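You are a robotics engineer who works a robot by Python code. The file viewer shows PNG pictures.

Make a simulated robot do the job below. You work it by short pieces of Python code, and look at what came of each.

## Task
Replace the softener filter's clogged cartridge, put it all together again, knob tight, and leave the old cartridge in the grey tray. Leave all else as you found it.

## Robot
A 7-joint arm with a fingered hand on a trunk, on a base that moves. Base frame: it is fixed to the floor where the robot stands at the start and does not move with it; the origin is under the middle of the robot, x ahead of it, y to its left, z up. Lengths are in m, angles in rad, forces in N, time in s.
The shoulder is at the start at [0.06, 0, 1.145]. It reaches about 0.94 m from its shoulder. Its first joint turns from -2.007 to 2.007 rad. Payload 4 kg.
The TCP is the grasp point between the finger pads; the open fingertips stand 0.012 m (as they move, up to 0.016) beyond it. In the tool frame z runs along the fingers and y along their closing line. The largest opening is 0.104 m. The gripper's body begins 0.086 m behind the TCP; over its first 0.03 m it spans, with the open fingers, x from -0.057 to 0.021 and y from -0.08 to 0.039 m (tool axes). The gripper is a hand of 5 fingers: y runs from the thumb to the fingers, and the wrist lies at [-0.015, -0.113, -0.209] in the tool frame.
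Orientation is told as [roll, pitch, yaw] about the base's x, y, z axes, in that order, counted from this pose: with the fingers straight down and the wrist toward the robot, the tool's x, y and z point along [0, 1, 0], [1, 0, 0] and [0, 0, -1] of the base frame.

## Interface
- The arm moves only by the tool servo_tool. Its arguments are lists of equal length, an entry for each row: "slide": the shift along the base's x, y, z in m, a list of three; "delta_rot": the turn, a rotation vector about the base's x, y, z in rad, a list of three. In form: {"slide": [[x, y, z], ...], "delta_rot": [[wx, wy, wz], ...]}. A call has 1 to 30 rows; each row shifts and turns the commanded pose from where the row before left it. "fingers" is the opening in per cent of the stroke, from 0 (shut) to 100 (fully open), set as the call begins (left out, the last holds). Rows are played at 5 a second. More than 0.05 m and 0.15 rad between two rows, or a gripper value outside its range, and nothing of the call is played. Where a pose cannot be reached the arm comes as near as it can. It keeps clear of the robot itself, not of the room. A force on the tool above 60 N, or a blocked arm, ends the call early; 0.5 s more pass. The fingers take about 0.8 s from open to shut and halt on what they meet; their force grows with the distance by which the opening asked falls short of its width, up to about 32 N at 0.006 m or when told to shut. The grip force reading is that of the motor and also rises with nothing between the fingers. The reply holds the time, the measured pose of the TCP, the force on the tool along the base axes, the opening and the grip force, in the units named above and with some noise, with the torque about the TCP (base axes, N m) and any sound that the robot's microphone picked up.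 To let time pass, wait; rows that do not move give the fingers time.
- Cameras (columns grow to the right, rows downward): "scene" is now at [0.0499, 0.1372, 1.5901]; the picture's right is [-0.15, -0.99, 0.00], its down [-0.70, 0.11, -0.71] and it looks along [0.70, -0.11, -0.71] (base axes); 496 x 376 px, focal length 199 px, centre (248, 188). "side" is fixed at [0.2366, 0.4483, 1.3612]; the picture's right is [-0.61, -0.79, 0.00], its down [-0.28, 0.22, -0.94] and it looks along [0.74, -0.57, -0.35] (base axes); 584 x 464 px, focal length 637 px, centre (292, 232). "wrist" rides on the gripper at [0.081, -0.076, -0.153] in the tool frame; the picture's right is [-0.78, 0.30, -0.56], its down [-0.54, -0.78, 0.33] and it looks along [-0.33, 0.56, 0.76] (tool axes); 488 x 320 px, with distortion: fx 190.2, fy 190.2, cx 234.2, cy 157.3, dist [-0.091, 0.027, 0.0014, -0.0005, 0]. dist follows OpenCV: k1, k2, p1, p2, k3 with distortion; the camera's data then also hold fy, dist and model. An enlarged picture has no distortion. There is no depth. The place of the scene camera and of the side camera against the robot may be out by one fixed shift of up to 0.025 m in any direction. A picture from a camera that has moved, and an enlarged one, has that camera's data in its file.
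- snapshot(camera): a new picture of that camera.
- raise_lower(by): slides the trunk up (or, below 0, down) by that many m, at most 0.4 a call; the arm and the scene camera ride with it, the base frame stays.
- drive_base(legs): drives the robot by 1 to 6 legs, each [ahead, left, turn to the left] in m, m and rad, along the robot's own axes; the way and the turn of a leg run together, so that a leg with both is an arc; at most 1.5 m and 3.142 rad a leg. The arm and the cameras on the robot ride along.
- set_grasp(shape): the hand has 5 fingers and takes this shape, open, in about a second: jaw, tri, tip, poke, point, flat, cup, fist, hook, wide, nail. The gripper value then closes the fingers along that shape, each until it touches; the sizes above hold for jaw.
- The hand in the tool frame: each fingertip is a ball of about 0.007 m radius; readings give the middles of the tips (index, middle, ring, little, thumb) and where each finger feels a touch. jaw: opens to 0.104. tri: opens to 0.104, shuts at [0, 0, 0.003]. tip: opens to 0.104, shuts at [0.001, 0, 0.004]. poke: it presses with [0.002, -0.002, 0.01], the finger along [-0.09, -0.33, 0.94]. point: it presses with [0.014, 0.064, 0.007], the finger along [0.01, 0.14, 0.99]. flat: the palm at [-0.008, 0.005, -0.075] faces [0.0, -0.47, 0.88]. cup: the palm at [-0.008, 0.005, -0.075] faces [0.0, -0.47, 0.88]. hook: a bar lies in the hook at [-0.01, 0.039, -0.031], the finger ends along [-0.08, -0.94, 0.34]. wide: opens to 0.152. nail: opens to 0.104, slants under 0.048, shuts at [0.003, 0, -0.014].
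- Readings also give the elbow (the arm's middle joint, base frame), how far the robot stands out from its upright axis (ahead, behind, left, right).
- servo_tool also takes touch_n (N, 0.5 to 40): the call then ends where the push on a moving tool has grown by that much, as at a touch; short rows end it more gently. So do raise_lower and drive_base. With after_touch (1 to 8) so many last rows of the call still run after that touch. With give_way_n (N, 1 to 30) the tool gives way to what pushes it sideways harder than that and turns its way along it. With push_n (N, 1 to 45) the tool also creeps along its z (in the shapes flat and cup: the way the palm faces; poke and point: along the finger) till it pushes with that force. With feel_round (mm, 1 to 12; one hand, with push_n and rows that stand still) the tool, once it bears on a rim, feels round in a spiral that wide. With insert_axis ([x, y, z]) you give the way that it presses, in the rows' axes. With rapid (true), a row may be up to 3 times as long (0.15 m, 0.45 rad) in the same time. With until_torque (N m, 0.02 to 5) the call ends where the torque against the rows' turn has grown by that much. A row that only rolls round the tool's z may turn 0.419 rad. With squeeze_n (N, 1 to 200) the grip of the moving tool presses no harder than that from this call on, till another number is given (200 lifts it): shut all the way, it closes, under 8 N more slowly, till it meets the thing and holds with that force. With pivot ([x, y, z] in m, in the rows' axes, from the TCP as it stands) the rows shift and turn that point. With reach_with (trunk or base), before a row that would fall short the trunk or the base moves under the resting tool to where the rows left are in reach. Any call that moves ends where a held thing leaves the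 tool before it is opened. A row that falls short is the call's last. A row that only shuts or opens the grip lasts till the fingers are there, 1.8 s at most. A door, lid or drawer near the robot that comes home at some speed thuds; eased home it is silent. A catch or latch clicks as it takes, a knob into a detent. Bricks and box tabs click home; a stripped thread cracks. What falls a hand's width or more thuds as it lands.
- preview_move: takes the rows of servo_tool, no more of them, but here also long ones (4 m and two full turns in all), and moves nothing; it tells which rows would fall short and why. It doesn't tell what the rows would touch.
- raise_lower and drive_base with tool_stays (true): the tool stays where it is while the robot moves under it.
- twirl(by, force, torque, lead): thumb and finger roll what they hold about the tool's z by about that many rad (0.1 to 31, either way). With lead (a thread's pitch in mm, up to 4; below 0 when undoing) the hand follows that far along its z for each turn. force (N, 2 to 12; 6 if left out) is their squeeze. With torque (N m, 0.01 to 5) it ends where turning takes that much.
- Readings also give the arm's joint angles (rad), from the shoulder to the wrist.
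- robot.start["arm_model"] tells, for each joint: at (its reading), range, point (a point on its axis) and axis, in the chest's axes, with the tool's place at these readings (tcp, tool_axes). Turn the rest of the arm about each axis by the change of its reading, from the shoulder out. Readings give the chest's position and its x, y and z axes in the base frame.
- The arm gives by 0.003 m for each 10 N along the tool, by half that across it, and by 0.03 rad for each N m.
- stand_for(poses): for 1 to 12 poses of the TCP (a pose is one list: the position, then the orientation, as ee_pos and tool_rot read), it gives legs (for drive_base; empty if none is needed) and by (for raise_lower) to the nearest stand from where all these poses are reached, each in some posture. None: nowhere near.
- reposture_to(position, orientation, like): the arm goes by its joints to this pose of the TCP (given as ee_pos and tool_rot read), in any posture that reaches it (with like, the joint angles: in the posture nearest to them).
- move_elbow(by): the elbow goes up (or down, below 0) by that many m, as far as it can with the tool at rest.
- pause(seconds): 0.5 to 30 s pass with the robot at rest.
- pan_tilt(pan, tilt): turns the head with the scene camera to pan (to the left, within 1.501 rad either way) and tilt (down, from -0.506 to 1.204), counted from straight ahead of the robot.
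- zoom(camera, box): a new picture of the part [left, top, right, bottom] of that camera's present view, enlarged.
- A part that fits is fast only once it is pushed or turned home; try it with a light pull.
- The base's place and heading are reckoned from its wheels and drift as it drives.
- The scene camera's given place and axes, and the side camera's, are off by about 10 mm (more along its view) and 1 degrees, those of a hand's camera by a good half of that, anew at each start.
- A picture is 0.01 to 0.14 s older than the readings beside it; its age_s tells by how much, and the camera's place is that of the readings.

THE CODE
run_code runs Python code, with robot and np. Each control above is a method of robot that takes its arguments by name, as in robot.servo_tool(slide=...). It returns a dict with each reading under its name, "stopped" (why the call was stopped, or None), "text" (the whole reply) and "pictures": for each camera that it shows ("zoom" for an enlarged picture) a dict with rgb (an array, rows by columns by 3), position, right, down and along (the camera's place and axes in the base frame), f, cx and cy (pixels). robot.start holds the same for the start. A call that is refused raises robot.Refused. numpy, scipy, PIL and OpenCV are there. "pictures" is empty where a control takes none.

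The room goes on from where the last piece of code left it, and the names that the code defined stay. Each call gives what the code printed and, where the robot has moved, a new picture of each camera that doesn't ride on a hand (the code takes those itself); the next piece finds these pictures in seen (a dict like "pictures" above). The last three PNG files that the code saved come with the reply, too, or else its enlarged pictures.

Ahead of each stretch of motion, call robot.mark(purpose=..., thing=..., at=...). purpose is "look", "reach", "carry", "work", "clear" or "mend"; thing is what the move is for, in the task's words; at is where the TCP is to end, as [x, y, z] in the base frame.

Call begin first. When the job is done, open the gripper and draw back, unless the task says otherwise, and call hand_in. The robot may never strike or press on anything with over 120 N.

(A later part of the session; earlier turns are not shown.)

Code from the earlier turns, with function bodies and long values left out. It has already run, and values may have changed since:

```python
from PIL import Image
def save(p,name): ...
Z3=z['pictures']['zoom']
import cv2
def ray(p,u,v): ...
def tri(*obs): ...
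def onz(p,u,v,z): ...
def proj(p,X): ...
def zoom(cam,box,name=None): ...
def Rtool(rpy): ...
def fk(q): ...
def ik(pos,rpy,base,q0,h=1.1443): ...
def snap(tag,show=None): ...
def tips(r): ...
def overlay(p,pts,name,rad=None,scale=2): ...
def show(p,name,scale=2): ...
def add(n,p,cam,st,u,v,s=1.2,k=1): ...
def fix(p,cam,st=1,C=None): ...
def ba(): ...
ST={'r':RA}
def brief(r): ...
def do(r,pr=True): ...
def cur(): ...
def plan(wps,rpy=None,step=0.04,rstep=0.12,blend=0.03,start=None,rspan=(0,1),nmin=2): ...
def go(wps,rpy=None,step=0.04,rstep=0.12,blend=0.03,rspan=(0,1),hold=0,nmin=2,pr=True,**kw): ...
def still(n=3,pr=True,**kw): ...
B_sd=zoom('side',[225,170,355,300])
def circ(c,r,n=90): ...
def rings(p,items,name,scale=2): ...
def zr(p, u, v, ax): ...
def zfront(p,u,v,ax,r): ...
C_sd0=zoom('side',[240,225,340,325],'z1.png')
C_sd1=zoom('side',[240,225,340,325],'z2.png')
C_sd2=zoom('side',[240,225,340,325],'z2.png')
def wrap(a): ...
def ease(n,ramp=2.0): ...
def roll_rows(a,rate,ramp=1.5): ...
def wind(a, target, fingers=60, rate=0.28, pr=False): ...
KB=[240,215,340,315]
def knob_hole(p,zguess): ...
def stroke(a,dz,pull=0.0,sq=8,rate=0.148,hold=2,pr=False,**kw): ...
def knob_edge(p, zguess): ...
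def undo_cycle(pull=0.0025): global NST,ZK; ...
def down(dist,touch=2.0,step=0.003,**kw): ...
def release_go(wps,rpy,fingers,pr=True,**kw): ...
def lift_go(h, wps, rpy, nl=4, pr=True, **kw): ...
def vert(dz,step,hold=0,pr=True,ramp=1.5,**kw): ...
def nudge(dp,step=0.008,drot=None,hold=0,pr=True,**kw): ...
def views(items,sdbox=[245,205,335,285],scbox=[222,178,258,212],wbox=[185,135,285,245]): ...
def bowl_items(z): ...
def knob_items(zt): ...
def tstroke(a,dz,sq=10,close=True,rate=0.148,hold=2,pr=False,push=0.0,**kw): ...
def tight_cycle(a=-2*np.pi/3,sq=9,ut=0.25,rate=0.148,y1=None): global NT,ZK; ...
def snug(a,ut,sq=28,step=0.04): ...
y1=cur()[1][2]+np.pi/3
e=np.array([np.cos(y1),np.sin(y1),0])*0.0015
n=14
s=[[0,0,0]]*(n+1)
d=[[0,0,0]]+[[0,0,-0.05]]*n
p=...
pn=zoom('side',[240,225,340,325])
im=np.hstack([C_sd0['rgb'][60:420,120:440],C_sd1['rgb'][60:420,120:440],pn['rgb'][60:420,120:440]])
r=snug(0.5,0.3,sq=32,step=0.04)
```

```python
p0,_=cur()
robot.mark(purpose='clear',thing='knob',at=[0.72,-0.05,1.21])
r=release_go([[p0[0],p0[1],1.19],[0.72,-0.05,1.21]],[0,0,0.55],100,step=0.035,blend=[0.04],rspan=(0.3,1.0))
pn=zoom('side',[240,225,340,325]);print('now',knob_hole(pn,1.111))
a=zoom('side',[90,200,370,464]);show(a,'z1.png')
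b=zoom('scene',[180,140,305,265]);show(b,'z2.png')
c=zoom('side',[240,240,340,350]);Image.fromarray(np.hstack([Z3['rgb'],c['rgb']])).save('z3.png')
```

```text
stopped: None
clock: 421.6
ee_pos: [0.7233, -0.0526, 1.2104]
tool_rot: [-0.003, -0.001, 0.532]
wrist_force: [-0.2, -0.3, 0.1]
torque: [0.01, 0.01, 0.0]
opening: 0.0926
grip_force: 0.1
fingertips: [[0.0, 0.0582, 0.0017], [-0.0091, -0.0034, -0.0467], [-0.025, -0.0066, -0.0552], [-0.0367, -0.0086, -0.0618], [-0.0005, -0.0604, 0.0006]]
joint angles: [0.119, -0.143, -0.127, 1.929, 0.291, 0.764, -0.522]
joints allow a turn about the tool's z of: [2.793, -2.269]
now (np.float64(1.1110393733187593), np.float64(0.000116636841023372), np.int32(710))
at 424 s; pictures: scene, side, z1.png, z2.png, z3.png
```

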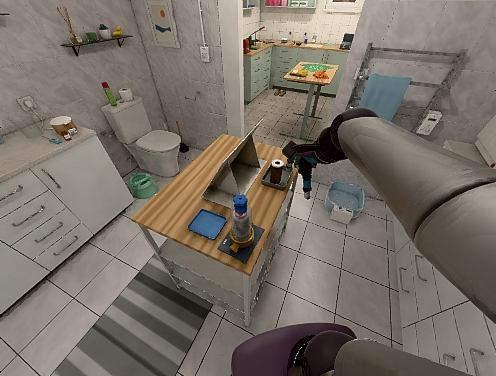

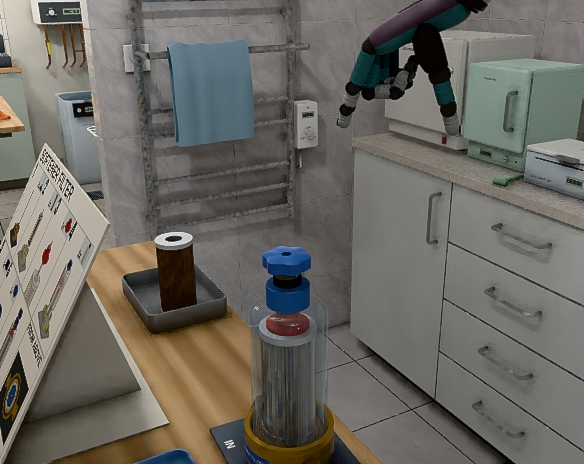

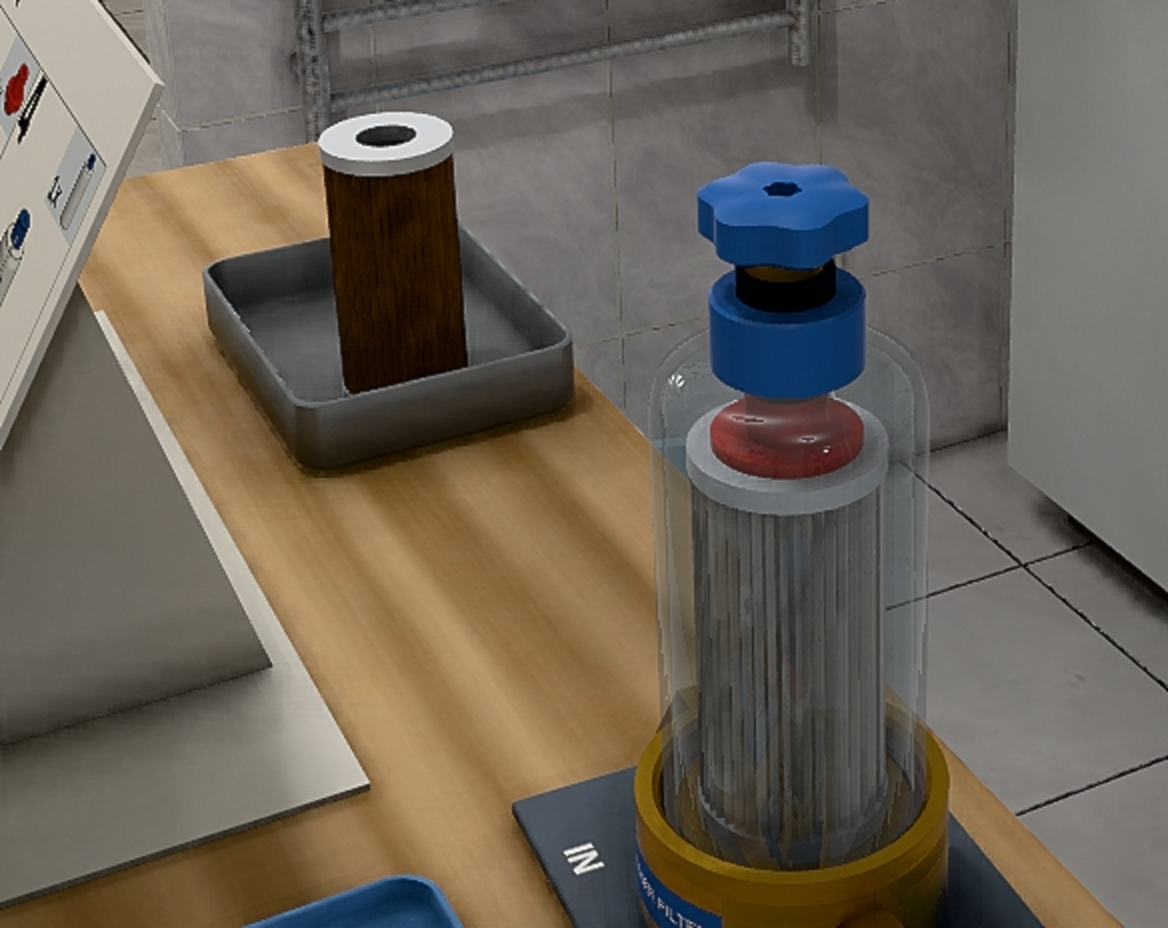

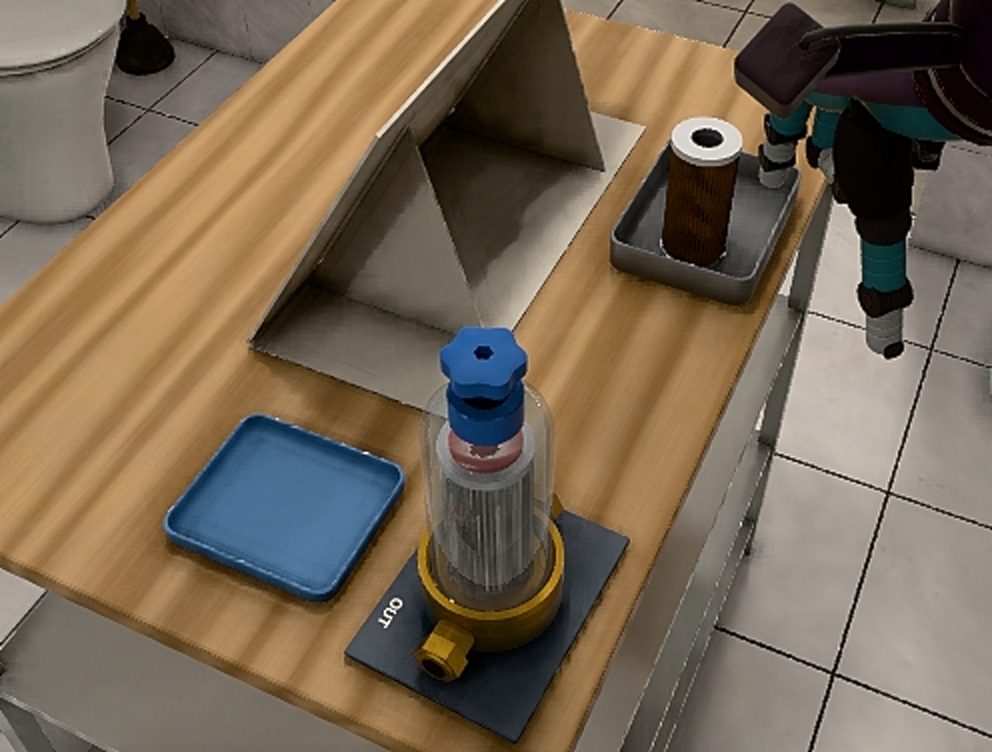

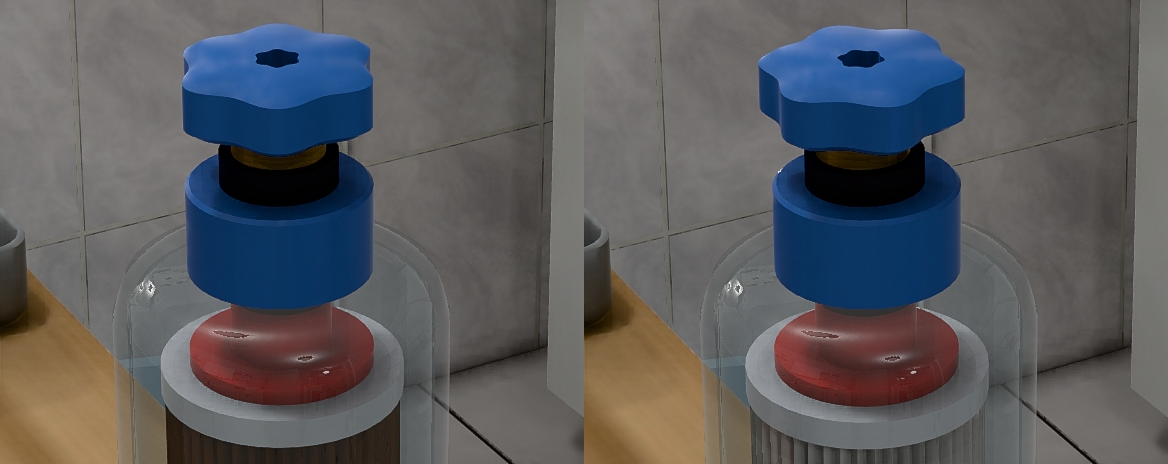

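Request:
hand_in()

```text
Handed in.
```

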